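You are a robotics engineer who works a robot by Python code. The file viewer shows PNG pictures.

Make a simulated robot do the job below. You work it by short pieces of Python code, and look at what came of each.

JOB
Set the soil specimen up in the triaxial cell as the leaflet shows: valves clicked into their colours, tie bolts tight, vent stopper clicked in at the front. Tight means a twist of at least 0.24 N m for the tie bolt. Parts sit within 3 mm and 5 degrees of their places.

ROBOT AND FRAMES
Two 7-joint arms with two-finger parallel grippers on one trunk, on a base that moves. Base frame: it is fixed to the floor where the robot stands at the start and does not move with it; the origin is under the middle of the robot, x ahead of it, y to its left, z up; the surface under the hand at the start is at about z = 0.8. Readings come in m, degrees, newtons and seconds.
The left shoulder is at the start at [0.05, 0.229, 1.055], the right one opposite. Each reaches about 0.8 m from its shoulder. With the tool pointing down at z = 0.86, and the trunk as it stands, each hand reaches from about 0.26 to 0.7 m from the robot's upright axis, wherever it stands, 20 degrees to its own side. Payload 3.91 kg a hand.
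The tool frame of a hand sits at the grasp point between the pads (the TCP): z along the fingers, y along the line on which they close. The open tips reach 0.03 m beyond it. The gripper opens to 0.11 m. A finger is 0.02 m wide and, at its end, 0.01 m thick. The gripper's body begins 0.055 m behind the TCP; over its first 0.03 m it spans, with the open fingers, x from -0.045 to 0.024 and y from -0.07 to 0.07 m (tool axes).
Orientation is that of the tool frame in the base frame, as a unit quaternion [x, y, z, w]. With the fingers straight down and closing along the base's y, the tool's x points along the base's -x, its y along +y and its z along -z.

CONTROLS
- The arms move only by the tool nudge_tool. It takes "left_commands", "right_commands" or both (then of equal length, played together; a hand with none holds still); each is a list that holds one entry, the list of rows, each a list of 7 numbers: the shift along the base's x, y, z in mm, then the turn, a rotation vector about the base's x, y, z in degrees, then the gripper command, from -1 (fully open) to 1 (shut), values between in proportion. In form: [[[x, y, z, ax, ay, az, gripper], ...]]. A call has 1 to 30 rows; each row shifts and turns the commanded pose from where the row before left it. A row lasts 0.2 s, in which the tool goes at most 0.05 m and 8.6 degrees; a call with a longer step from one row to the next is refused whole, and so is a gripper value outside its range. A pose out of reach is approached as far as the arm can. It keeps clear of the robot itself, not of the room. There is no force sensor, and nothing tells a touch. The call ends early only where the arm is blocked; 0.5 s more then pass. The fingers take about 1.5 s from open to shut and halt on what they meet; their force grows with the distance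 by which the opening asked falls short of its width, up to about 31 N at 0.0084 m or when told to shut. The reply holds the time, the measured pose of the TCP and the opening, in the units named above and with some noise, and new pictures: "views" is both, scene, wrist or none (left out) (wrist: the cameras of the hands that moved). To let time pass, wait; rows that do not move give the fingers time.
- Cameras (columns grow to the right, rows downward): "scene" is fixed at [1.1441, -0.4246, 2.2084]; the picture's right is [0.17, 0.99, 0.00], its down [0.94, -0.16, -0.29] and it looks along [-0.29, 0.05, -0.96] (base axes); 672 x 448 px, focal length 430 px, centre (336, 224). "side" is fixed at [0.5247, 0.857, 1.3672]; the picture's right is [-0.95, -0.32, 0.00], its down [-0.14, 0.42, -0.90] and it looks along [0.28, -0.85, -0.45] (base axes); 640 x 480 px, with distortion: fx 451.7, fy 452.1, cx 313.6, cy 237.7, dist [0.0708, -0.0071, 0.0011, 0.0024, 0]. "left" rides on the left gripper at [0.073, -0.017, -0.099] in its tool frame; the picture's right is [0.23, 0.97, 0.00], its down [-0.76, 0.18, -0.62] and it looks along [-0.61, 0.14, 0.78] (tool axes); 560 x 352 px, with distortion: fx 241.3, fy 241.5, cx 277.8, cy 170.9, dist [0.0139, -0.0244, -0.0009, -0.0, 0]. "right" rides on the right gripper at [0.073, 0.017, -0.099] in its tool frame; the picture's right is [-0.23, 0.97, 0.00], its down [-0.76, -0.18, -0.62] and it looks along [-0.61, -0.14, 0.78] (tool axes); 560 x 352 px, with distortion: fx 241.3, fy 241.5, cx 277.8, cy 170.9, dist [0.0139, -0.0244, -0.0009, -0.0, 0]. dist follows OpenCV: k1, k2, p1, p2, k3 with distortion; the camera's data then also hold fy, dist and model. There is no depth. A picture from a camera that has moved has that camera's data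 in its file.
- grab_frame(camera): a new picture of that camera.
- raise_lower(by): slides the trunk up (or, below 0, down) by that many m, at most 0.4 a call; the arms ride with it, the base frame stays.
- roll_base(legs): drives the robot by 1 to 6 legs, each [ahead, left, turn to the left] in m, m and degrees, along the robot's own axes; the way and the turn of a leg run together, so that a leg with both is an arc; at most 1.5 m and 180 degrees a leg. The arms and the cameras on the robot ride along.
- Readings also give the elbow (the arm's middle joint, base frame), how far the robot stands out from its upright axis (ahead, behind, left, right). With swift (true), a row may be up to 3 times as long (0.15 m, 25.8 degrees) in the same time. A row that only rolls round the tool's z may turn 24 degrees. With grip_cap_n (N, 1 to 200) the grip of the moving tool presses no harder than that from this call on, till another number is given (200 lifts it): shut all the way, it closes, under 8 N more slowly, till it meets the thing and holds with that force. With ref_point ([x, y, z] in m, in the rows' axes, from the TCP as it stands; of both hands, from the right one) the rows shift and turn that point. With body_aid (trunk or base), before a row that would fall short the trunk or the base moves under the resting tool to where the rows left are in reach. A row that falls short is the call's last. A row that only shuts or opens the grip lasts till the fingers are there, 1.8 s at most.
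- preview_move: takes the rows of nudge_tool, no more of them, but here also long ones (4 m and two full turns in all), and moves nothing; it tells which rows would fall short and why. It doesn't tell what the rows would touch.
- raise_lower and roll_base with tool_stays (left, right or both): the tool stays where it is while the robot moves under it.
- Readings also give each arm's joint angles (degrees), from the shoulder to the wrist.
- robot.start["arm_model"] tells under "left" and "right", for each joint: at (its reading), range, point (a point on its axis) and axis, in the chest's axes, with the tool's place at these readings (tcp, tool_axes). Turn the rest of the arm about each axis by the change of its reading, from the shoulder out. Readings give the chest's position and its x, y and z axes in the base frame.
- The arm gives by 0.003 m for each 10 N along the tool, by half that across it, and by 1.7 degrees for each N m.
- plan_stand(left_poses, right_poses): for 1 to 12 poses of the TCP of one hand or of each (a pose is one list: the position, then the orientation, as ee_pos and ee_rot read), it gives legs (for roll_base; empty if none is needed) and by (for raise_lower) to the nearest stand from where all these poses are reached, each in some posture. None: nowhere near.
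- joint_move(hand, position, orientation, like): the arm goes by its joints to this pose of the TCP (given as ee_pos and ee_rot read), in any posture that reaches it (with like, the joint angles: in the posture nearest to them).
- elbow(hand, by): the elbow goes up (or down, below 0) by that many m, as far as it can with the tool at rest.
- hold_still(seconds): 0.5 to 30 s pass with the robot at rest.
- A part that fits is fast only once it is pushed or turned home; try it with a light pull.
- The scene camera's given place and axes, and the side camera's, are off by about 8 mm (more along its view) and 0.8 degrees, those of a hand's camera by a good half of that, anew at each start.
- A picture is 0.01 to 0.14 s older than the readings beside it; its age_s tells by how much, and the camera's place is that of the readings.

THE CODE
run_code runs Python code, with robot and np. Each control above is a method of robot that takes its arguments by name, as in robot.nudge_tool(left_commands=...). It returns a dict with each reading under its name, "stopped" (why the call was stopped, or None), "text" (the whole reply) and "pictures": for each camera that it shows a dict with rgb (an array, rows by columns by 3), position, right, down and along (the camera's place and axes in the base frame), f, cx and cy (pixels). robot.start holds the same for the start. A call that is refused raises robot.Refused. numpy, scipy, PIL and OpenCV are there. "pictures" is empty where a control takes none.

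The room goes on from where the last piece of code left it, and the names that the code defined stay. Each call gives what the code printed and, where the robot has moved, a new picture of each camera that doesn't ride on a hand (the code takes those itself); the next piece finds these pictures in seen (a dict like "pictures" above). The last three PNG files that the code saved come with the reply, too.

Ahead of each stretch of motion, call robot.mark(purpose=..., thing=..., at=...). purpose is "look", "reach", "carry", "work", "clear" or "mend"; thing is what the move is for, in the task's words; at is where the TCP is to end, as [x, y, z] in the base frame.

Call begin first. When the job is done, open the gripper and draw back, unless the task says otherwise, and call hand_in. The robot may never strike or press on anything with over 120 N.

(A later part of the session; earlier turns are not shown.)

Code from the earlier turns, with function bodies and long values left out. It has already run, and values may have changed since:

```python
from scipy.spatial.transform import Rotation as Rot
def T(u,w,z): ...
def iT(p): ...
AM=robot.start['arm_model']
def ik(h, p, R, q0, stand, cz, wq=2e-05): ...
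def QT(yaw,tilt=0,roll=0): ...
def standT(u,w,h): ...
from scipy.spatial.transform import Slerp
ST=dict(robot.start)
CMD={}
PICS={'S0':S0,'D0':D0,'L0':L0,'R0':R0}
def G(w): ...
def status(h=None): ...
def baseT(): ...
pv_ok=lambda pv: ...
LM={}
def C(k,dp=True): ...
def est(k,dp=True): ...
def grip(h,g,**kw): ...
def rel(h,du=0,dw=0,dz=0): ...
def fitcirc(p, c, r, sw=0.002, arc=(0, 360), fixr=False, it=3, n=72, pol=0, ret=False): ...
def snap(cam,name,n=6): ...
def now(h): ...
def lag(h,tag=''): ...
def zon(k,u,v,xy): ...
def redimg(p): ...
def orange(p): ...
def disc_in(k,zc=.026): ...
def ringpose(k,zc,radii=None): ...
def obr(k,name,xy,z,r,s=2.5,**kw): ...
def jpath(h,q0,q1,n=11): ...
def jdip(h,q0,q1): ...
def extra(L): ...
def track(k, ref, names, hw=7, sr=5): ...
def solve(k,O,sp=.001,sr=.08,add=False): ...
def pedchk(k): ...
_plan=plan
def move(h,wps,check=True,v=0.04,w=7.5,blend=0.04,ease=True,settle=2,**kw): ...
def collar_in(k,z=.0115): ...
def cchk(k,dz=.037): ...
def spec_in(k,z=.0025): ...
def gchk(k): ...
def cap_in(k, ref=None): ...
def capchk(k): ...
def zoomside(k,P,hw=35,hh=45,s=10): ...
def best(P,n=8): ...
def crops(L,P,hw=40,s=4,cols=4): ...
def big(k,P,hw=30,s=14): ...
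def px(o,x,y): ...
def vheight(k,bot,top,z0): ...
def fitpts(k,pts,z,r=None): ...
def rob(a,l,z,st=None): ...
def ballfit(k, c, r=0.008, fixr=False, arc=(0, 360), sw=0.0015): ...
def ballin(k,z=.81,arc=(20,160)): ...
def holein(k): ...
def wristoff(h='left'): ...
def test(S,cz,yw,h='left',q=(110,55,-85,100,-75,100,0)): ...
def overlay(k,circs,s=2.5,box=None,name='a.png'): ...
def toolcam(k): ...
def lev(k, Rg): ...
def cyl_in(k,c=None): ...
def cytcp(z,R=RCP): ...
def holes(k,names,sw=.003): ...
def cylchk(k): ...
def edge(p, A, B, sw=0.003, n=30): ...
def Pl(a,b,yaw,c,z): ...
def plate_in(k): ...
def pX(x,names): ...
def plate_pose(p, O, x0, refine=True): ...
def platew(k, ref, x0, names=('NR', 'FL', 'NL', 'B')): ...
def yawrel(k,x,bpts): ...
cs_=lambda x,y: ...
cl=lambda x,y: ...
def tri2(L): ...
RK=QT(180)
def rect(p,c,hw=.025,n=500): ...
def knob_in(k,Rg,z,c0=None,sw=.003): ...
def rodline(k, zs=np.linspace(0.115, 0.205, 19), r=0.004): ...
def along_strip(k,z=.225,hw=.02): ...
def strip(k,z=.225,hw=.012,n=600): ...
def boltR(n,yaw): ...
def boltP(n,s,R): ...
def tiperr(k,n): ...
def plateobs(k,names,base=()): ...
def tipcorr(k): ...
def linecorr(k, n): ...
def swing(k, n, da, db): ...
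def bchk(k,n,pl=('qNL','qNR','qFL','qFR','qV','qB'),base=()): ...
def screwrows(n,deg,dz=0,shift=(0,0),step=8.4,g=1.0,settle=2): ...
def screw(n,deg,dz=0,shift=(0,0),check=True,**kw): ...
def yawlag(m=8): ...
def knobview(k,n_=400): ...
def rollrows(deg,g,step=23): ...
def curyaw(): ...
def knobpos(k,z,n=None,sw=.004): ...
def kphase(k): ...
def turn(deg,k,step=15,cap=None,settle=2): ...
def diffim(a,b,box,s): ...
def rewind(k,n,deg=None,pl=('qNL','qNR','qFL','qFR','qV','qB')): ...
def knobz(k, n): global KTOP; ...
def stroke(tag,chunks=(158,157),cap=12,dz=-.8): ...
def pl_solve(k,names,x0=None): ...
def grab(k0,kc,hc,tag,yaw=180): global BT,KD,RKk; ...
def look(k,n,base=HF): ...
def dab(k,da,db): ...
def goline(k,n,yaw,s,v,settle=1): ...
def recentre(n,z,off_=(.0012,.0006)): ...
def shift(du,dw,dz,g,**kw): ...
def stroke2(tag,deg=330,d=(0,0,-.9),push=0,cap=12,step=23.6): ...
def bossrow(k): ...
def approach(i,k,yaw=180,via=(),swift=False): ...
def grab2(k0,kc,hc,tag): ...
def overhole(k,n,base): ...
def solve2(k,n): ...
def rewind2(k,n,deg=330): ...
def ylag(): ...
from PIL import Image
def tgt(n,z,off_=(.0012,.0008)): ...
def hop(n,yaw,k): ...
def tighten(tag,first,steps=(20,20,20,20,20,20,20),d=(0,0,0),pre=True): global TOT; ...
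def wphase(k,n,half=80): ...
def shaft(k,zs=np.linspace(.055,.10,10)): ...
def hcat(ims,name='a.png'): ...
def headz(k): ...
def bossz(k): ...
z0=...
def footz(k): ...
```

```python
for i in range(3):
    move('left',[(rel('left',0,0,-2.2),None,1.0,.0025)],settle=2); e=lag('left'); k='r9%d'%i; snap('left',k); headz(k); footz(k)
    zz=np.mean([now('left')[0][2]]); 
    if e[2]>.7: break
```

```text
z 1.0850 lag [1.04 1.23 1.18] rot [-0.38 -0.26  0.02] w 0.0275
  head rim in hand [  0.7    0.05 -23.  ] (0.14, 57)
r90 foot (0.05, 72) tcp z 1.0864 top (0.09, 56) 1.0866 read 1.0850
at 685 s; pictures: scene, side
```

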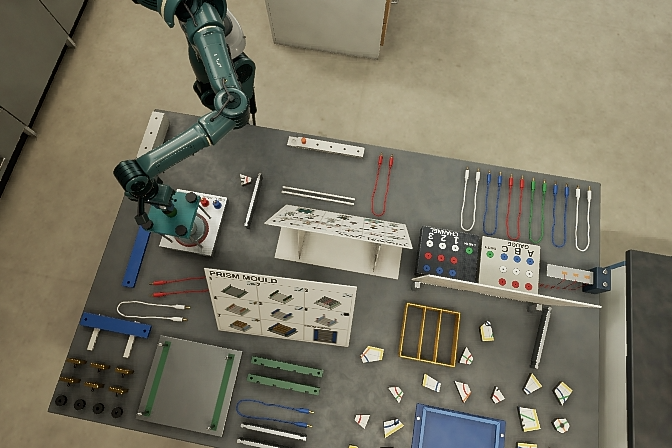

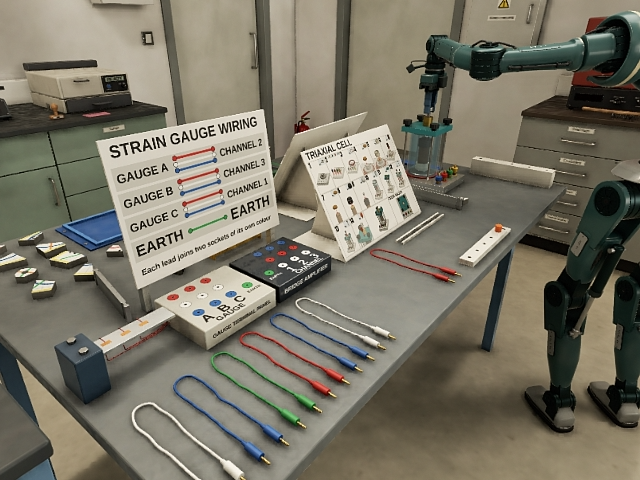

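```python
print([k for k in PICS][:400])
for k,v in list(globals().items()):
    if isinstance(v,np.ndarray) and v.shape==(3,) and .93<v[2]<1.0 and abs(iT(v)[0]-.9075)<.01 and abs(iT(v)[1]+.5715)<.01: print(k,iT(v))
print({k:iT(v).round(4) for k,v in LM.items()})
```

```text
['S0', 'D0', 'L0', 'R0', 'leaf1', 'R1', 'v1', 'v2', 'v3', 'v4', 'v5', 'D1', 'c1', 'c2', 'c3', 'c4', 'c5', 'c6', 'c7', 'c8', 'gred', 'sred', 'ired', 'jred', 'kred', 'ggrn', 'sgrn', 'igrn', 'jgrn', 'kgrn', 'gyel', 'D2', 'syel', 'iyel', 'jyel', 'kyel', 'm1', 'm2', 'm3', 'k1', 'k2', 'k3', 'k4', 'd1', 'd2', 'd3', 'd4', 'd5', 'D3', 'd6', 'd7', 'd8', 'd9', 'd10', 'd11', 'd12', 'k5', 'k6', 'k7', 'k8', 'e1', 'e2', 'e3', 'e4', 'e5', 'e6', 'e7', 'f1', 'f2', 'f3', 'f4', 'f5', 'f6', 'f7', 'g1', 'g2', 'g3', 'g4', 'g5', 'g6', 'g7', 'g8', 'n1', 'n2', 'n3', 'n4', 'p1', 'p2', 'p3', 'p4', 'p5', 'q1', 'q2', 'q3', 'q4', 'r1', 'p6', 'r2', 'r3', 'r4', 'r5', 'p7', 'p8', 's_p8', 'c_p8', 'p9', 'l9', 's9', 'p10', 's10', 'p11', 's11', 'p12', 'p13', 'b1', 'b1l', 'b2', 'b3', 'b4', 'b5', 'b6', 'b7', 'b8', 'b9', 'b10', 'y1', 'y2', 'y3', 'y4', 'y5', 's20', 'c20', 'r20', 'y6', 'y7', 'y8', 'y9', 'y10', 'y11', 't1', 't2', 't3', 't4', 't5', 's21', 't6', 't7', 't8', 's22', 't9', 't10', 's23', 'c23', 'u1', 'u2', 'u3', 'u4', 'u5', 's24', 'u6', 's25', 'u7', 's26', 'u8', 'u9', 'u10', 'u11', 'u12', 'u13', 's27', 'u14', 'u15', 's28', 'u16', 's29', 'u17', 's30', 'u18', 'u19', 'u20', 'u21', 'u22', 's31', 'c31', 'u23', 's32', 'v1g', 'v10', 's33', 'v11', 's34', 'v1r', 's35', 'v2g', 'v20', 'v21', 'v22', 's36', 'v2r', 's37', 'v3g', 'v30', 'v31', 'v32', 's38', 'v33', 's39', 'w1', 'w2a', 'w2b', 'w3', 'w4', 'w5', 'w6', 'w7', 'w8', 'x0', 'x1r', 'x1g', 'x1', 'x2r', 'x2g', 'x2', 'x3r', 'x3g', 'x3', 'x4r', 's40', 'x4g', 'x4', 's41', 'x40', 's42', 'x50', 'x51',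 's44', 'x52', 's45', 'z1', 'z2a', 'z2b', 'z4', 'z5', 'z6', 'z7', 'z8', 'aa0', 'aa1r', 'aa1g', 'aa1', 'aa2r', 'aa2g', 'aa2', 'aa3r', 'aa3g', 'aa3', 'aa4r', 'abg', 'ab0', 'ab1', 'ab2', 'ab3', 'ab4', 'ab5', 'ab6', 's50', 'ac1', 'ac2a', 'ac2b', 'ac4', 'ac5', 'ac6', 'ac7', 'ac8', 'ad0', 'ad1r', 'ad1g', 'ad1', 'ad2r', 'ad2g', 'ad2', 'ad3r', 'ad3g', 'ad3', 'ad4r', 'aeg', 'ae0', 'ae1', 'ae2', 'ae3', 'ae4', 'f1g', 'f10', 'f1b', 'f3g', 'f30', 'f2g', 'f20', 's60', 'r6', 'r7', 'r80', 'r81', 'r82', 'r83', 's61', 'r90']
c1 [ 0.9077 -0.5718  0.9684]
dc [ 0.9088 -0.5712  0.9467]
TGT [ 0.9079 -0.5716  0.9467]
cB [ 0.9074 -0.5717  0.967 ]
ct [ 0.9079 -0.5709  0.9917]
ct2 [ 0.9075 -0.5709  0.9917]
{'red': array([ 0.5164, -0.0605,  0.8549]), 'yel': array([ 0.516 , -0.1104,  0.855 ]), 'blu': array([ 0.5152, -0.1606,  0.8544]), 'plugA': array([0.5019, 0.0625, 0.806 ]), 'plugB': array([0.5014, 0.0237, 0.8061]), 'rackF': array([ 0.5346, -0.0408,  0.8155]), 'fb': array([ 0.7686, -0.1787,  0.8237]), 'fr': array([ 0.7684, -0.1931,  0.8243]), 'fg': array([ 0.7687, -0.2075,  0.8237]), 'fy': array([ 0.7687, -0.222 ,  0.8243]), 'rackN': array([ 0.4989, -0.0397,  0.815 ]), 'rodA': array([ 0.6974, -0.0431,  0.8069]), 'rodB': array([ 0.7155, -0.0431,  0.8065]), 'grn': array([ 0.5142, -0.2107,  0.8536]), 'pNR': array([ 0.5109, -0.6872,  0.8259]), 'pNL': array([ 0.5044, -0.5841,  0.8258]), 'pFR': array([ 0.6142, -0.6809,  0.8259]), 'pFL': array([ 0.6081, -0.5771,  0.8258]), 'pV': array([ 0.5212, -0.6344,  0.8258]), 'boss': array([ 0.5596, -0.6329,  0.8574]), 'sY': array([ 0.807 , -0.6367,  0.8282]), 'spec': array([ 0.6229, -0.2906,  0.8745]), 'stop': array([ 0.5146, -0.2609,  0.8337]), 'ball': array([ 0.5133, -0.3   ,  0.8108]), 'collar': array([ 0.7104, -0.6526,  0.8221]), 'sG': array([ 0.8076, -0.5926,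  0.8282]), 'sR': array([ 0.8083, -0.5486,  0.8282]), 'sB': array([ 0.8089, -0.5045,  0.8282]), 'hNL': array([ 0.8566, -0.5192,  0.8282]), 'hNR': array([ 0.8553, -0.623 ,  0.8282]), 'hFL': array([ 0.9603, -0.5205,  0.8282]), 'hFR': array([ 0.959 , -0.6243,  0.8282]), 'ped': array([ 0.9079, -0.5708,  0.8585]), 'ram': array([ 0.7719, -0.7965,  0.9025]), 'shA': array([ 0.6794, -0.4619,  0.8201]), 'leafB': array([ 0.0073, -1.3531,  1.9977]), 'bFL': array([ 0.9846, -0.4827,  0.8273]), 'rp1': array([0.5073, 0.4906, 0.8075]), 'rp2': array([0.5076, 0.5297, 0.8074]), 'gp1': array([0.5077, 0.5684, 0.8067]), 'bp2': array([0.5061, 0.4517, 0.807 ]), 'vB': array([ 0.809 , -0.5047,  0.8676]), 'vR': array([ 0.8083, -0.5482,  0.8679]), 'bNR': array([ 0.7723, -0.6602,  0.8282]), 'vY': array([ 0.807 , -0.637 ,  0.8678]), 'vG': array([ 0.8076, -0.5925,  0.8675]), 'hNRx': array([ 0.8547, -0.6233,  0.8282]), 'bNL': array([ 0.7776, -0.4815,  0.8334]), 'bFR': array([ 0.9817, -0.6624,  0.8282]), 'seat': array([ 0.9074, -0.5717,  0.967 ]), 'ballc': array([ 0.5108, -0.3013,  0.8099]), 'f1': array([ 1.2101, -0.402 ,  0.803 ]), 'f2': array([ 1.1617, -0.5168,  0.805 ]), 'f3': array([ 0.5113, -0.3014,  0.808 ]), 'f4': array([ 1.2027, -0.3193,  0.803 ]), 'qNR': array([ 0.855 , -0.6226,  1.0108]), 'qNL': array([ 0.8554, -0.5186,  1.0108]), 'qFR': array([ 0.9589, -0.6231,  1.0108]), 'qFL': array([ 0.9594, -0.5191,  1.0108]), 'qV': array([ 0.8692, -0.5707,  1.0108]), 'qB': array([ 0.9072, -0.5708,  1.0424])}
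at 685 s; pictures: none, as the robot has not moved
```

```python
for k in ['b7','b8','b9','b10','leaf1']: print(k,PICS[k]['cam'],iT(np.array(C(k)['position'])))
hcat([big(k,T(.9074,-.5717,.972),30,12)[0] for k in ('b9','b10')])
im=Image.fromarray(PICS['leaf1']['rgb']); im.resize((im.size[0]*3,im.size[1]*3),Image.LANCZOS).save('b.png')
```

```text
b7 right [ 0.9396 -0.5094  1.1116]
b8 right [ 0.94   -0.51    1.0981]
b9 right [ 0.9398 -0.5082  1.0941]
b10 right [ 0.941  -0.5087  1.1172]
leaf1 left [ 0.578  -0.0321  1.1155]
at 685 s; pictures: a.png, b.png
```

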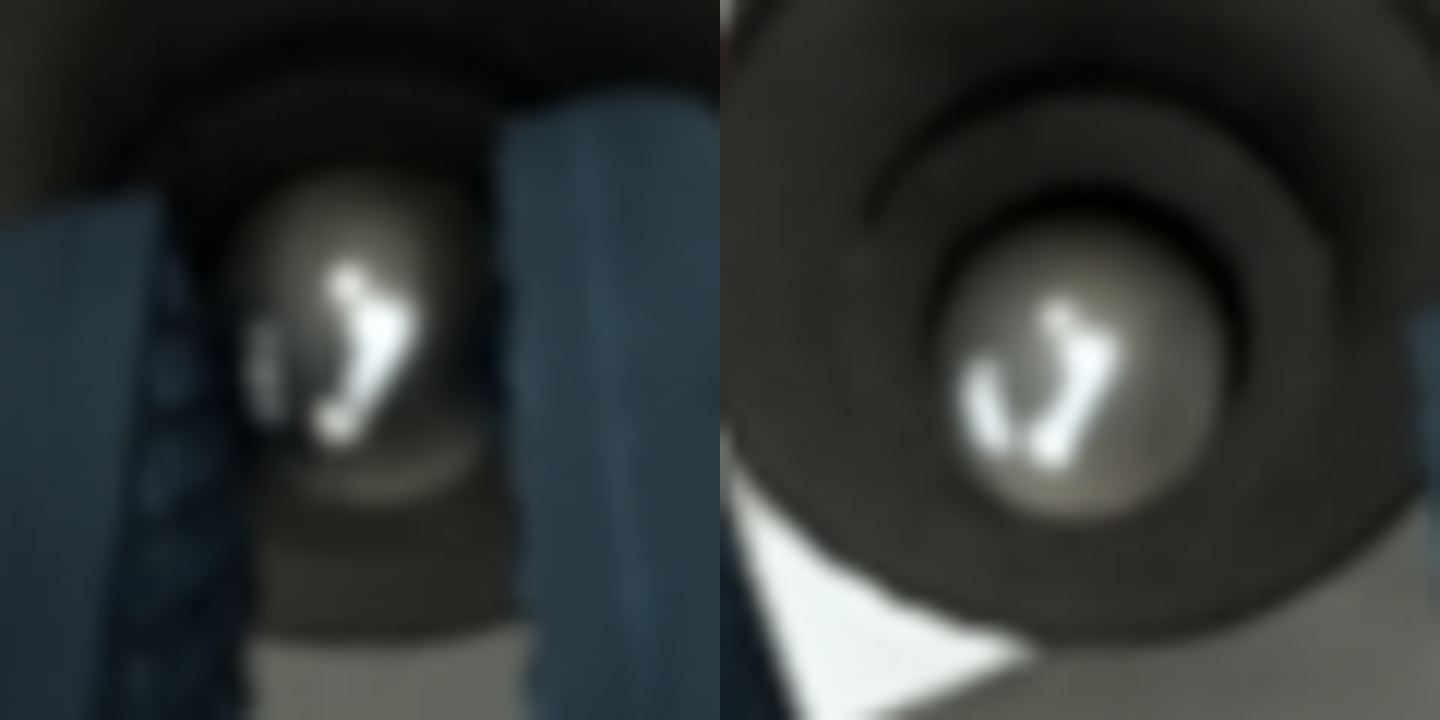

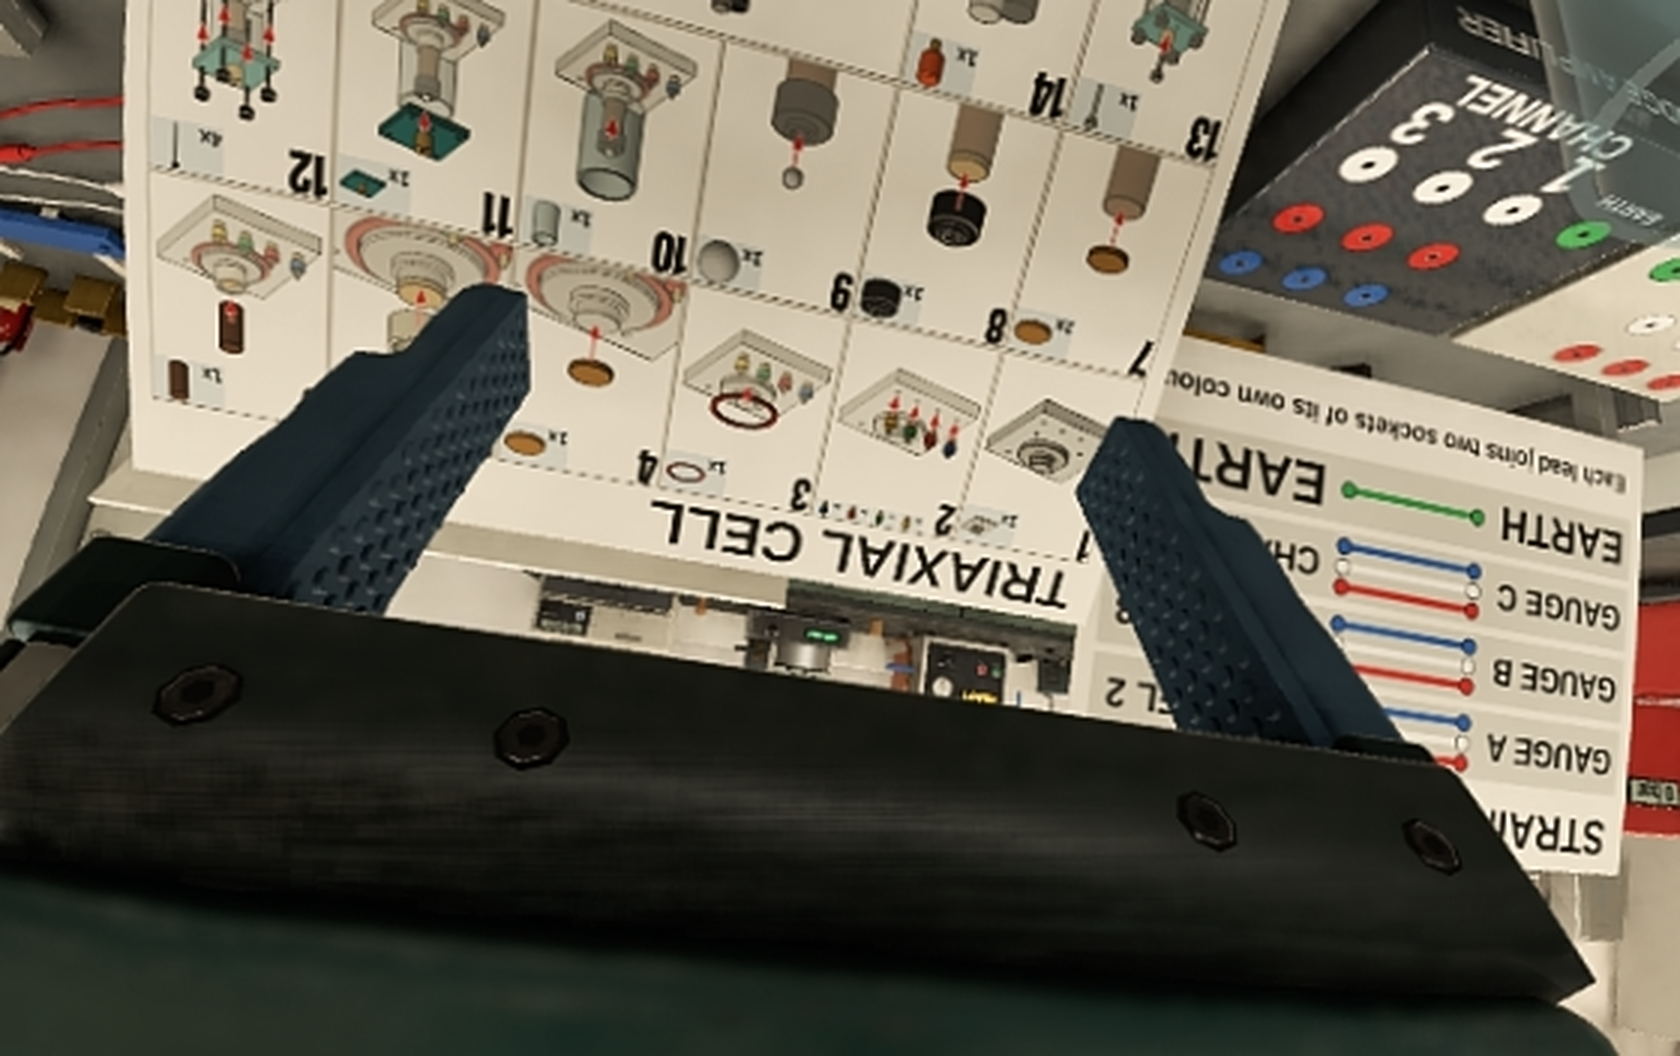

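```python
print([ (j['range']) for j in robot.start['arm_model']['left']['joints']] if 'joints' in robot.start['arm_model']['left'] else robot.start['arm_model']['left'].keys())
STP=T(.514,-.2605,.837)
for yaw in (180,135,90,45):
    wps=[(rel('left',0,0,40),None,G(.045),.025),(T(.80,-.50,1.13),QT(180+(yaw-180)*.25),G(.045)),(T(.58,-.31,1.02),QT(180+(yaw-180)*.8),G(.045)),(STP+[0,0,.07],QT(yaw),G(.04)),(STP+[0,0,.012],QT(yaw),G(.04),.02)]
    rows,end=_plan('left',wps,.045,8.3,.04); print(yaw,len(rows),robot.preview_move(left_commands=[rows])['text'])
```

```text
dict_keys(['at', 'range', 'point', 'axis', 'slides', 'tcp', 'tool_axes'])
180 19 every row is in reach
135 19 every row is in reach
90 19 every row is in reach
45 22 every row is in reach
at 685 s; pictures: scene, side
```

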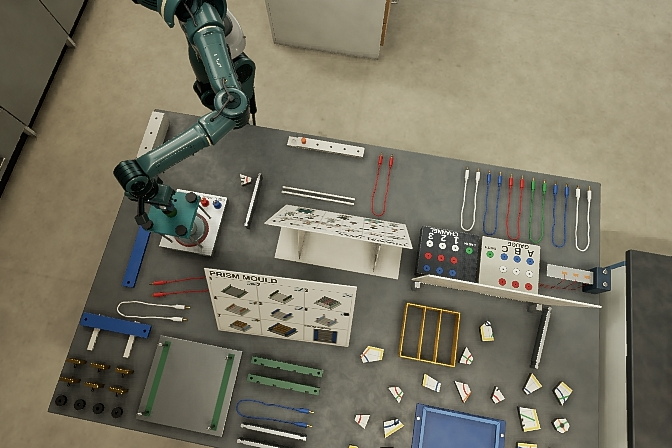

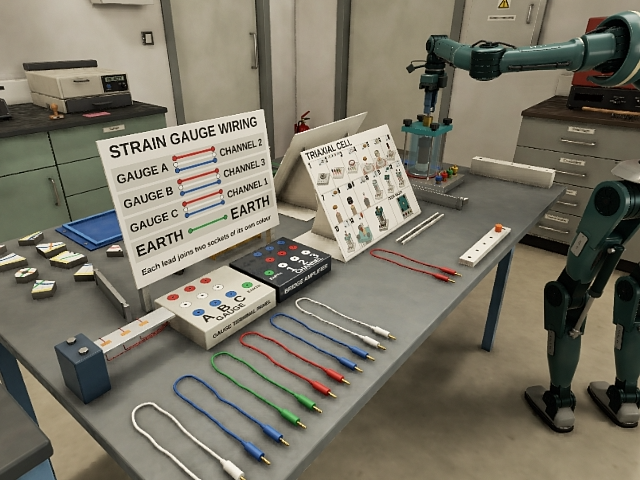

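```python
print(AM['left']['range'])
st=standT(*baseT()); cz=1.275; q0=ST['left_joint angles']; print(np.round(q0))
def pathq(wps,q0,start=None):
    P0,R0=start or CMD['left']; poses=[]
    for P1,R1 in wps:
        sl=Slerp([0,1],Rot.concatenate([R0,R1]))
        for s in (.25,.5,.75,1): poses.append((P0+(P1-P0)*s,sl(s),s==1))
        P0,R0=P1,R1
    q=np.array(q0,float)
    for P,R,show in poses:
        q,e,pts=ik('left',P,R,q,st,cz)
        if show: print(iT(P).round(3),'err %.1f'%(e*1000),q.round(0),'elbow',iT(pts[3]).round(2))
    return q
VENT=LM['qV'].copy()
for y1,y2 in ((135,0),(90,0),(135,25)):
    print('yaws',y1,y2)
    pathq([(rel('left',0,0,40),QT(180)),(T(.80,-.50,1.13),QT(180+(y1-180)*.25)),(T(.58,-.31,1.02),QT(180+(y1-180)*.8)),(STP+[0,0,.07],QT(y1)),(STP+[0,0,.012],QT(y1)),(STP+[0,0,.07],QT(y1)),(T(.62,-.35,1.04),QT(y1+(y2-y1)*.35)),(T(.82,-.54,1.12),QT(y1+(y2-y1)*.9)),(VENT+[0,0,.09],QT(y2)),(VENT+[0,0,.03],QT(y2))],q0)
for k in ['b2','b3','f2']:
    print(k,iT(np.array(C(k)['position'])))
hcat([big(k,T(.514,-.2605,.826),30,10)[0] for k in ('b1','b2','f2')])
```

```text
[[-66.0, 170.0], [-23.0, 147.0], [-147.0, 147.0], [2.0, 144.0], [-164.0, 164.0], [-115.0, 115.0], [-172.0, 172.0]]
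[ 64.  78. -57.  77. -97.  95.  42.]
yaws 135 0
[ 0.905 -0.572  1.124] err 0.0 [ 69.  77. -56.  77. -98. 102.  42.] elbow [ 0.67 -0.39  1.25]
[ 0.8  -0.5   1.13] err 0.0 [ 65. 104. -62. 106. -83.  92.  36.] elbow [ 0.58 -0.29  1.31]
[ 0.58 -0.31  1.02] err 0.1 [  32.  145. -105.  129.  -67.   25.  -30.] elbow [ 0.44 -0.31  1.48]
[ 0.514 -0.26   0.907] err 0.0 [  38.  125. -133.  117.  -80.   -0.  -34.] elbow [ 0.51 -0.28  1.4 ]
[ 0.514 -0.26   0.849] err 0.0 [  36.  108. -139.  109.  -70.  -13.  -36.] elbow [ 0.57 -0.29  1.33]
[ 0.514 -0.26   0.907] err 0.0 [  38.  125. -133.  117.  -77.   -0.  -37.] elbow [ 0.51 -0.28  1.4 ]
[ 0.62 -0.35  1.04] err 0.0 [ 35. 144. -92. 130. -72.  36. -73.] elbow [ 0.44 -0.31  1.47]
[ 0.82 -0.54  1.12] err 0.0 [  26.  101.  -28.  102.  -81.   86. -116.] elbow [ 0.61 -0.32  1.33]
[ 0.869 -0.571  1.101] err 0.0 [  37.   78.  -24.   89. -100.  102. -133.] elbow [ 0.66 -0.37  1.23]
[ 0.869 -0.571  1.041] err 0.0 [  29.   78.  -27.   88. -100.   93. -133.] elbow [ 0.65 -0.36  1.22]
yaws 90 0
[ 0.905 -0.572  1.124] err 0.0 [ 69.  77. -56.  77. -98. 102.  42.] elbow [ 0.67 -0.39  1.25]
[ 0.8  -0.5   1.13] err 0.0 [ 65. 104. -62. 106. -83.  92.  25.] elbow [ 0.58 -0.29  1.31]
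[ 0.58 -0.31  1.02] err 0.1 [  32.  145. -105.  129.  -67.   25.  -66.] elbow [ 0.44 -0.31  1.48]
[ 0.514 -0.26   0.907] err 0.0 [  38.  125. -133.  117.  -83.   -0.  -76.] elbow [ 0.51 -0.28  1.4 ]
[ 0.514 -0.26   0.849] err 0.0 [  34.  107. -139.  109.  -70.  -13.  -80.] elbow [ 0.57 -0.29  1.33]
[ 0.514 -0.26   0.907] err 0.0 [  38.  125. -133.  117.  -79.   -0.  -81.] elbow [ 0.51 -0.28  1.4 ]
[ 0.62 -0.35  1.04] err 0.0 [  33.  144.  -92.  130.  -71.   34. -103.] elbow [ 0.45 -0.31  1.47]
[ 0.82 -0.54  1.12] err 0.0 [   8.  112.  -21.  102.  -70.   74. -124.] elbow [ 0.61 -0.34  1.39]
[ 0.869 -0.571  1.101] err 0.0 [ -22.  112.    4.   89.  -68.   72. -136.] elbow [ 0.65 -0.38  1.38]
[ 0.869 -0.571  1.041] err 0.0 [ -33.  111.    6.   88.  -69.   63. -136.] elbow [ 0.66 -0.39  1.36]
yaws 135 25
[ 0.905 -0.572  1.124] err 0.0 [ 69.  77. -56.  77. -98. 102.  42.] elbow [ 0.67 -0.39  1.25]
[ 0.8  -0.5   1.13] err 0.0 [ 65. 104. -62. 106. -83.  92.  36.] elbow [ 0.58 -0.29  1.31]
[ 0.58 -0.31  1.02] err 0.1 [  32.  145. -105.  129.  -67.   25.  -30.] elbow [ 0.44 -0.31  1.48]
[ 0.514 -0.26   0.907] err 0.0 [  38.  125. -133.  117.  -80.   -0.  -34.] elbow [ 0.51 -0.28  1.4 ]
[ 0.514 -0.26   0.849] err 0.0 [  36.  108. -139.  109.  -70.  -13.  -36.] elbow [ 0.57 -0.29  1.33]
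[ 0.514 -0.26   0.907] err 0.0 [  38.  125. -133.  117.  -77.   -0.  -37.] elbow [ 0.51 -0.28  1.4 ]
[ 0.62 -0.35  1.04] err 0.0 [ 34. 144. -92. 130. -71.  35. -64.] elbow [ 0.45 -0.31  1.47]
[ 0.82 -0.54  1.12] err 0.0 [ 11. 109. -22. 102. -73.  77. -96.] elbow [ 0.61 -0.33  1.37]
[ 0.869 -0.571  1.101] err 0.0 [ -23.  110.    6.   89.  -70.   74. -110.] elbow [ 0.65 -0.38  1.37]
[ 0.869 -0.571  1.041] err 0.0 [ -34.  110.    8.   88.  -71.   65. -110.] elbow [ 0.66 -0.39  1.35]
b2 [ 0.5271 -0.2333  0.9618]
b3 [ 0.5283 -0.2311  0.9346]
f2 [ 0.9218 -0.6018  1.1635]
at 685 s; pictures: a.png
```

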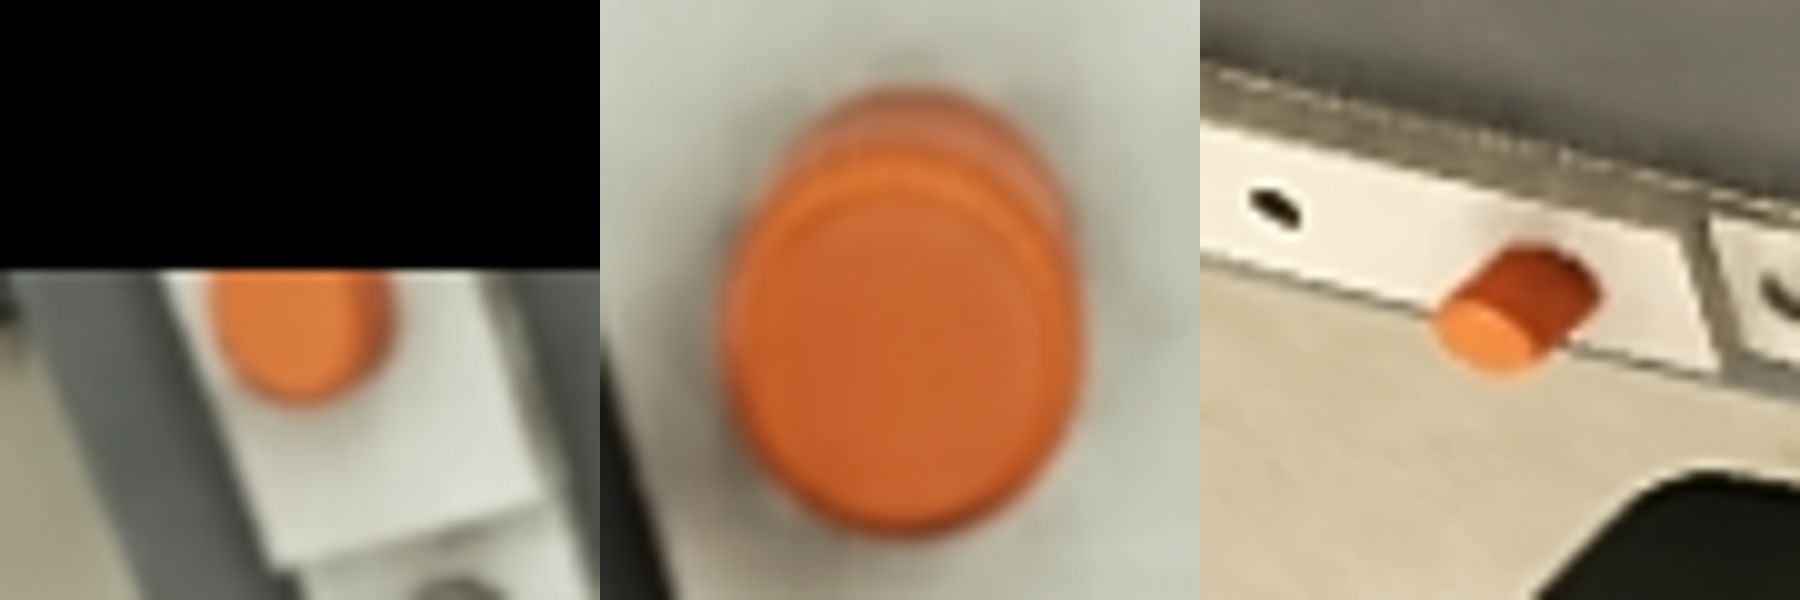

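```python
STP=T(.5140,-.2605,.837)
wps=[(rel('left',0,0,42),None,G(.045),.025),(T(.80,-.48,1.10),QT(160),G(.045)),(T(.66,-.33,.96),QT(125),G(.045)),(STP+[0,0,.075],QT(94),G(.04)),(STP+[0,0,.052],QT(90),G(.04),.02)]
pathq([(w[0],w[1] or QT(180)) for w in wps],q0)
rows,end=_plan('left',wps,.045,8.3,.04); pv=robot.preview_move(left_commands=[rows]); print(len(rows),pv['text']); assert pv_ok(pv)
robot.mark(purpose='clear',thing='ram',at=list(rel('left',0,0,42)))
grip('left',G(.045)); snap('left','r10'); lag('left'); headz('r10'); footz('r10')
robot.mark(purpose='reach',thing='vent stopper',at=list(STP+[0,0,.015]))
move('left',wps,v=.045,w=8.3,settle=3); status(); snap('left','o1'); snap('side','s62')
Image.fromarray(C('o1')['rgb']).resize((1120,704),Image.LANCZOS).save('a.png')
hcat([Image.fromarray(PICS[k]['rgb']).crop((395,90,465,190)).resize((700,1000),Image.BICUBIC) for k in ('s61','s62')],'b.png')
```

```text
[ 0.905 -0.572  1.126] err 0.0 [ 69.  77. -55.  77. -98. 102.  42.] elbow [ 0.67 -0.39  1.25]
[ 0.8  -0.48  1.1 ] err 0.0 [ 63. 107. -67. 106. -84.  85.  24.] elbow [ 0.57 -0.29  1.31]
[ 0.66 -0.33  0.96] err 0.0 [  64.  131. -109.  116.  -91.   48.  -28.] elbow [ 0.45 -0.25  1.35]
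[ 0.514 -0.26   0.912] err 0.0 [  64.  145. -135.  117.  -97.   28.  -74.] elbow [ 0.38 -0.25  1.37]
[ 0.514 -0.26   0.889] err 0.0 [  68.  142. -139.  115. -101.   26.  -75.] elbow [ 0.38 -0.25  1.35]
17 every row is in reach
width 0.0453 None
 z 1.0829 lag [ 1.07  0.91 -0.91] rot [-0.37 -0.33  0.02] w 0.0453
  head rim in hand [ -1.52   0.74 -23.  ] (0.06, 68)
r10 foot (0.06, 72) tcp z 1.0840 top (0.05, 72) 1.0841 read 1.0829
left T [ 0.5148 -0.2597  0.8881] meas-cmd mm [ 0.8  0.8 -0.9] rot [-0.32 -0.06 -0.1 ] w 0.0408 q [  54.  130. -140.  114.  -99.   11.  -67.] elb [ 0.46 -0.25  1.37]
right T [ 0.3133 -1.0847  1.2484] meas-cmd mm [-0.5  0.1  1.4] rot [0. 0. 0.] w 0.0319 q [116.  57. -88. 118. -66. 104.  20.] elb [ 0.04 -1.17  1.36]
t 690.0 base [ 0.2102 -0.6759] -44.0 chest z 1.2775 stopped None
at 690 s; pictures: scene, side, a.png, b.png
```

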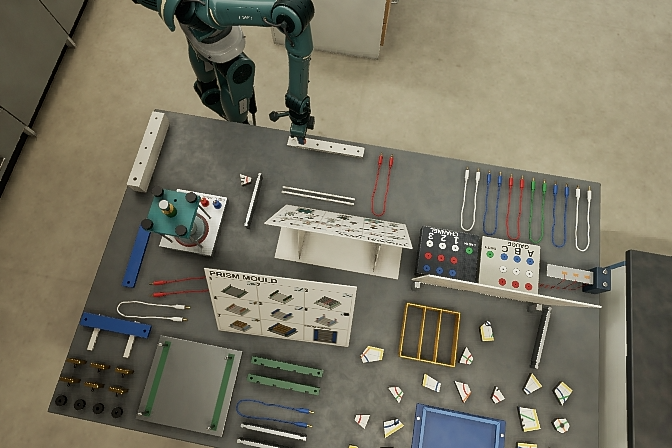

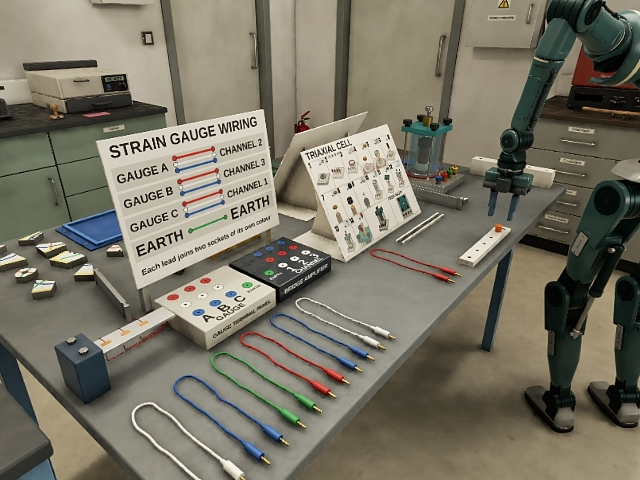

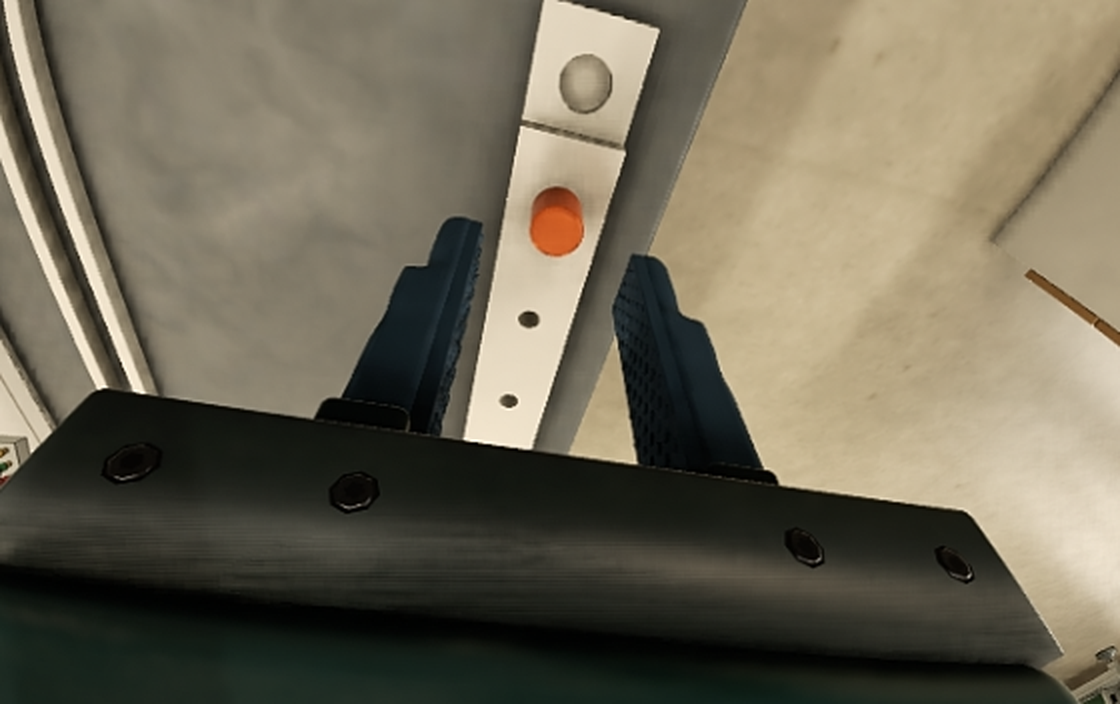

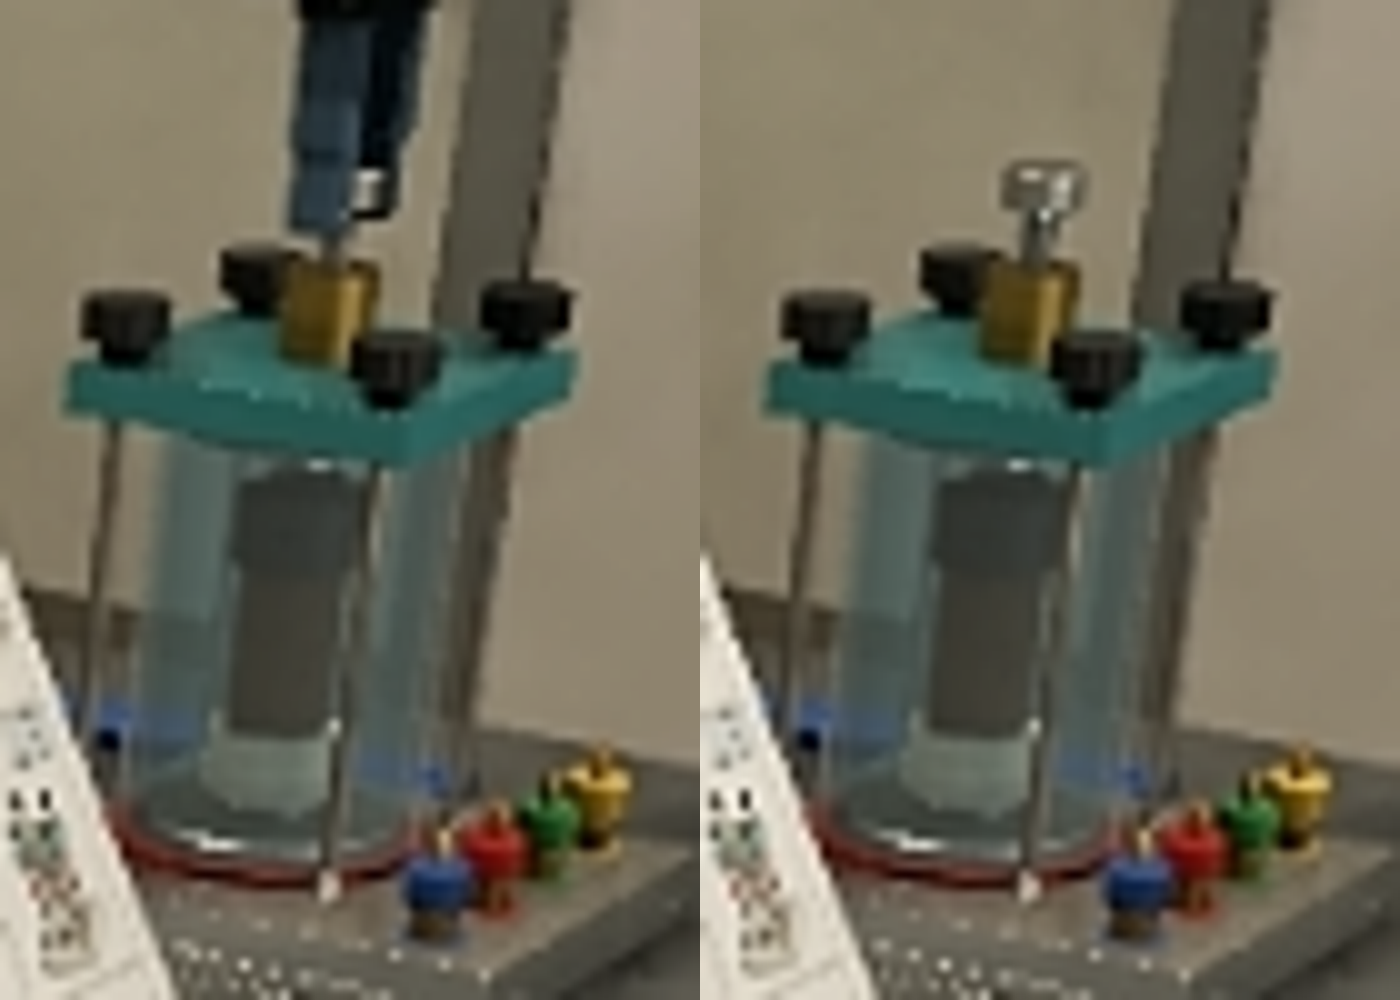

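```python
k='o1'; p=C(k); t,R=est(k); print('tcp',iT(t),'cam',iT(np.array(p['position'])),'axis',iT(R.apply([0,0,1]))*1000)
# neighbouring holes, 50 mm apart, give the rack's level
for z in (.814,.815,.816):
    hs=[fitcirc(p,T(.514,w,z),.0045,sw=.004,pol=1) for w in (-.2105,-.1605)]; print(z,[(iT(h[0]).round(4),round(h[1]*1000,2),h[2]) for h in hs])
for z in (.815,.817,.819):
    c,r,q=fitcirc(p,T(.5135,-.2605,z),.0095,sw=.004,arc=(-165,-40)); print('foot',z,iT(c),round(r*1000,2),q)
for z in (.833,.835,.837):
    c2,r2,q=fitcirc(p,T(.5135,-.2605,z),.0095,sw=.004,arc=(0,160)); print('top',z,iT(c2),round(r2*1000,2),q)
overlay(k,[(c,r),(c2,r2)],s=12,box=(245,80,315,140))
```

```text
tcp [ 0.5152 -0.2599  0.8902] cam [ 0.5299 -0.3286  0.9843] axis [   0.9566   -7.4166 -999.972 ]
0.814 [(array([ 0.514 , -0.2081,  0.814 ]), np.float64(4.42), (0.07, 67)), (array([ 0.5146, -0.1574,  0.814 ]), np.float64(4.5), (0.06, 67))]
0.815 [(array([ 0.5141, -0.2088,  0.815 ]), np.float64(4.39), (0.07, 67)), (array([ 0.5147, -0.1585,  0.815 ]), np.float64(4.47), (0.06, 67))]
0.816 [(array([ 0.5142, -0.2095,  0.816 ]), np.float64(4.37), (0.07, 67)), (array([ 0.5148, -0.1595,  0.816 ]), np.float64(4.44), (0.06, 67))]
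foot 0.815 [ 0.5133 -0.2591  0.815 ] 8.95 (0.05, 69)
foot 0.817 [ 0.5135 -0.2599  0.817 ] 8.85 (0.05, 69)
foot 0.819 [ 0.5137 -0.2607  0.819 ] 8.74 (0.05, 69)
top 0.833 [ 0.5134 -0.2591  0.833 ] 9.11 (0.02, 72)
top 0.835 [ 0.5136 -0.26    0.835 ] 8.99 (0.02, 72)
top 0.837 [ 0.5138 -0.261   0.837 ] 8.86 (0.02, 72)
at 690 s; pictures: a.png
```

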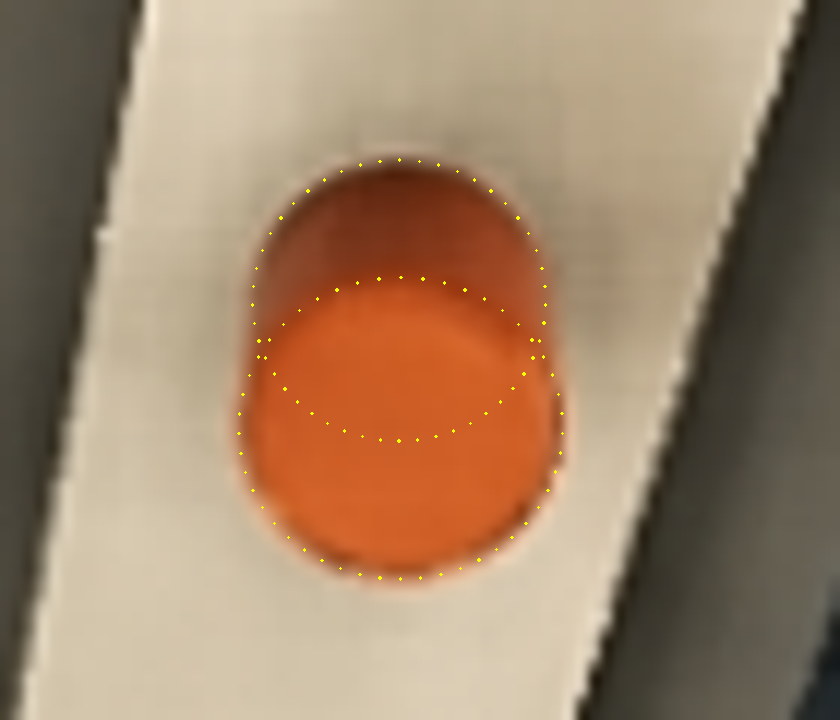

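```python
move('left',[(rel('left',-1.8,.5,-16),None,G(.036),.016),(rel('left',-1.8,.5,-39),None,G(.030),.014)],settle=2); lag('left','down'); snap('left','o2'); status()
k='o2'; p=C(k); t,R=est(k); print('tcp',iT(t))
for z in (.814,.815,.816):
    hs=[fitcirc(p,T(.514,w,z),.0045,sw=.004,pol=1) for w in (-.209,)]; c,r,q=fitcirc(p,T(.5135,-.2595,z),.009,sw=.003,arc=(-150,-40),fixr=True); print(z,[(iT(h[0]).round(4),round(h[1]*1000,2),h[2]) for h in hs],'foot',iT(c),q,'gap %.1f'%(np.linalg.norm(hs[0][0]-c)*1000),'foot-tcp',(iT(c-t)*1000).round(2))
overlay(k,[(c,r)],s=6,box=(210,60,350,190))
```

```text
down z 0.8503 lag [0.79 0.54 0.32] rot [-0.26  0.14 -0.1 ] w 0.03
left T [ 0.513 -0.26   0.851] meas-cmd mm [ 0.8 -0.   1. ] rot [-0.19  0.13 -0.1 ] w 0.03 q [  80.  144. -144.  110. -107.   31.  -75.] elb [ 0.37 -0.24  1.3 ]
right T [ 0.3136 -1.0848  1.2485] meas-cmd mm [-0.2  0.   1.5] rot [0. 0. 0.] w 0.0319 q [116.  57. -88. 118. -65. 104.  20.] elb [ 0.04 -1.17  1.35]
t 691.8 base [ 0.2102 -0.676 ] -44.0 chest z 1.2724 stopped None
tcp [ 0.513  -0.2595  0.8503]
0.814 [(array([ 0.5142, -0.2096,  0.814 ]), np.float64(4.61), (0.06, 71))] foot [ 0.5134 -0.2596  0.814 ] (0.07, 72) gap 50.0 foot-tcp [  0.43  -0.11 -36.32]
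0.815 [(array([ 0.5143, -0.2105,  0.815 ]), np.float64(4.57), (0.06, 71))] foot [ 0.5135 -0.26    0.815 ] (0.07, 72) gap 49.5 foot-tcp [  0.55  -0.56 -35.32]
0.816 [(array([ 0.5144, -0.2114,  0.816 ]), np.float64(4.54), (0.06, 71))] foot [ 0.5137 -0.2605  0.816 ] (0.07, 72) gap 49.0 foot-tcp [  0.67  -1.01 -34.32]
at 692 s; pictures: scene, side, a.png
```

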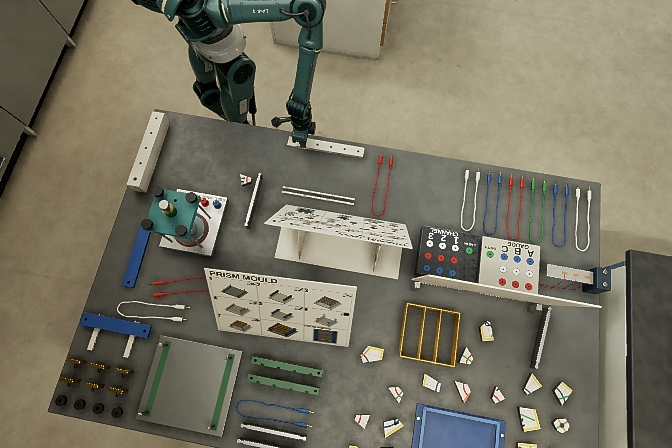

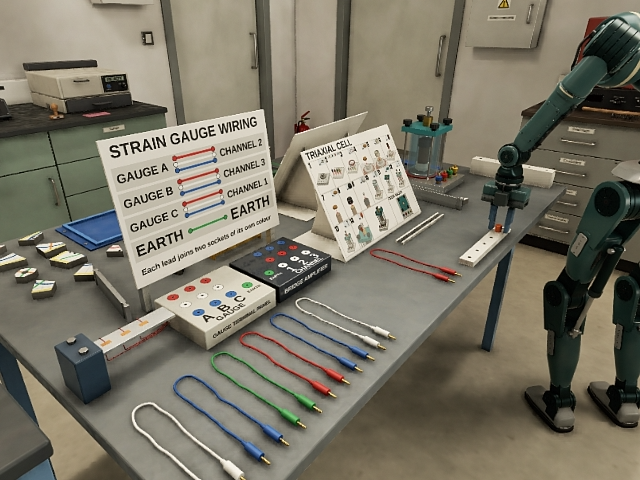

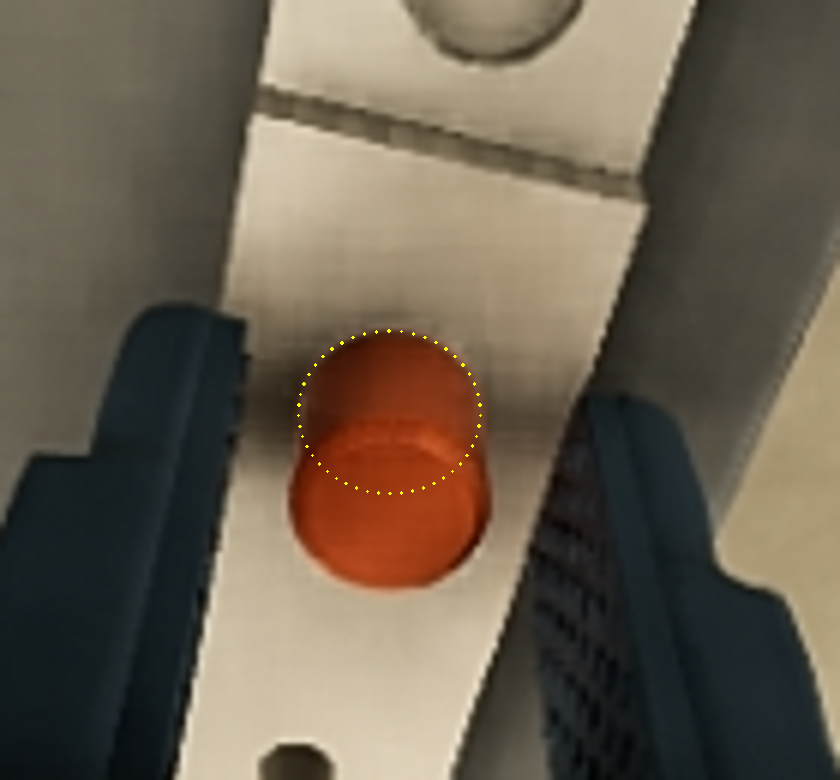

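```python
shift(.4,0,-.5,G(.023),grip_cap_n=200); grip('left',1.0,grip_cap_n=200); lag('left','grip'); snap('left','o3')
robot.mark(purpose='carry',thing='vent stopper',at=list(VENT+[0,0,.036]))
move('left',[(rel('left',0,0,12),None,1.0,.007),(rel('left',0,0,40),None,1.0,.02)],settle=2); lag('left','out'); snap('left','o4'); snap('side','s63')
hcat([Image.fromarray(C(k)['rgb']).crop((225,70,335,180)).resize((880,880),Image.BICUBIC) for k in ('o3','o4')])
Image.fromarray(PICS['s63']['rgb']).crop((475,190,525,245)).resize((900,990),Image.BICUBIC).save('b.png')
```

```text
width 0.0164 None
grip z 0.8498 lag [2.02 0.42 0.32] rot [-0.17  0.11 -0.1 ] w 0.0164
out z 0.8890 lag [ 2.59 -0.02 -0.54] rot [-0.2   0.05 -0.18] w 0.0164
at 695 s; pictures: scene, side, a.png, b.png
```

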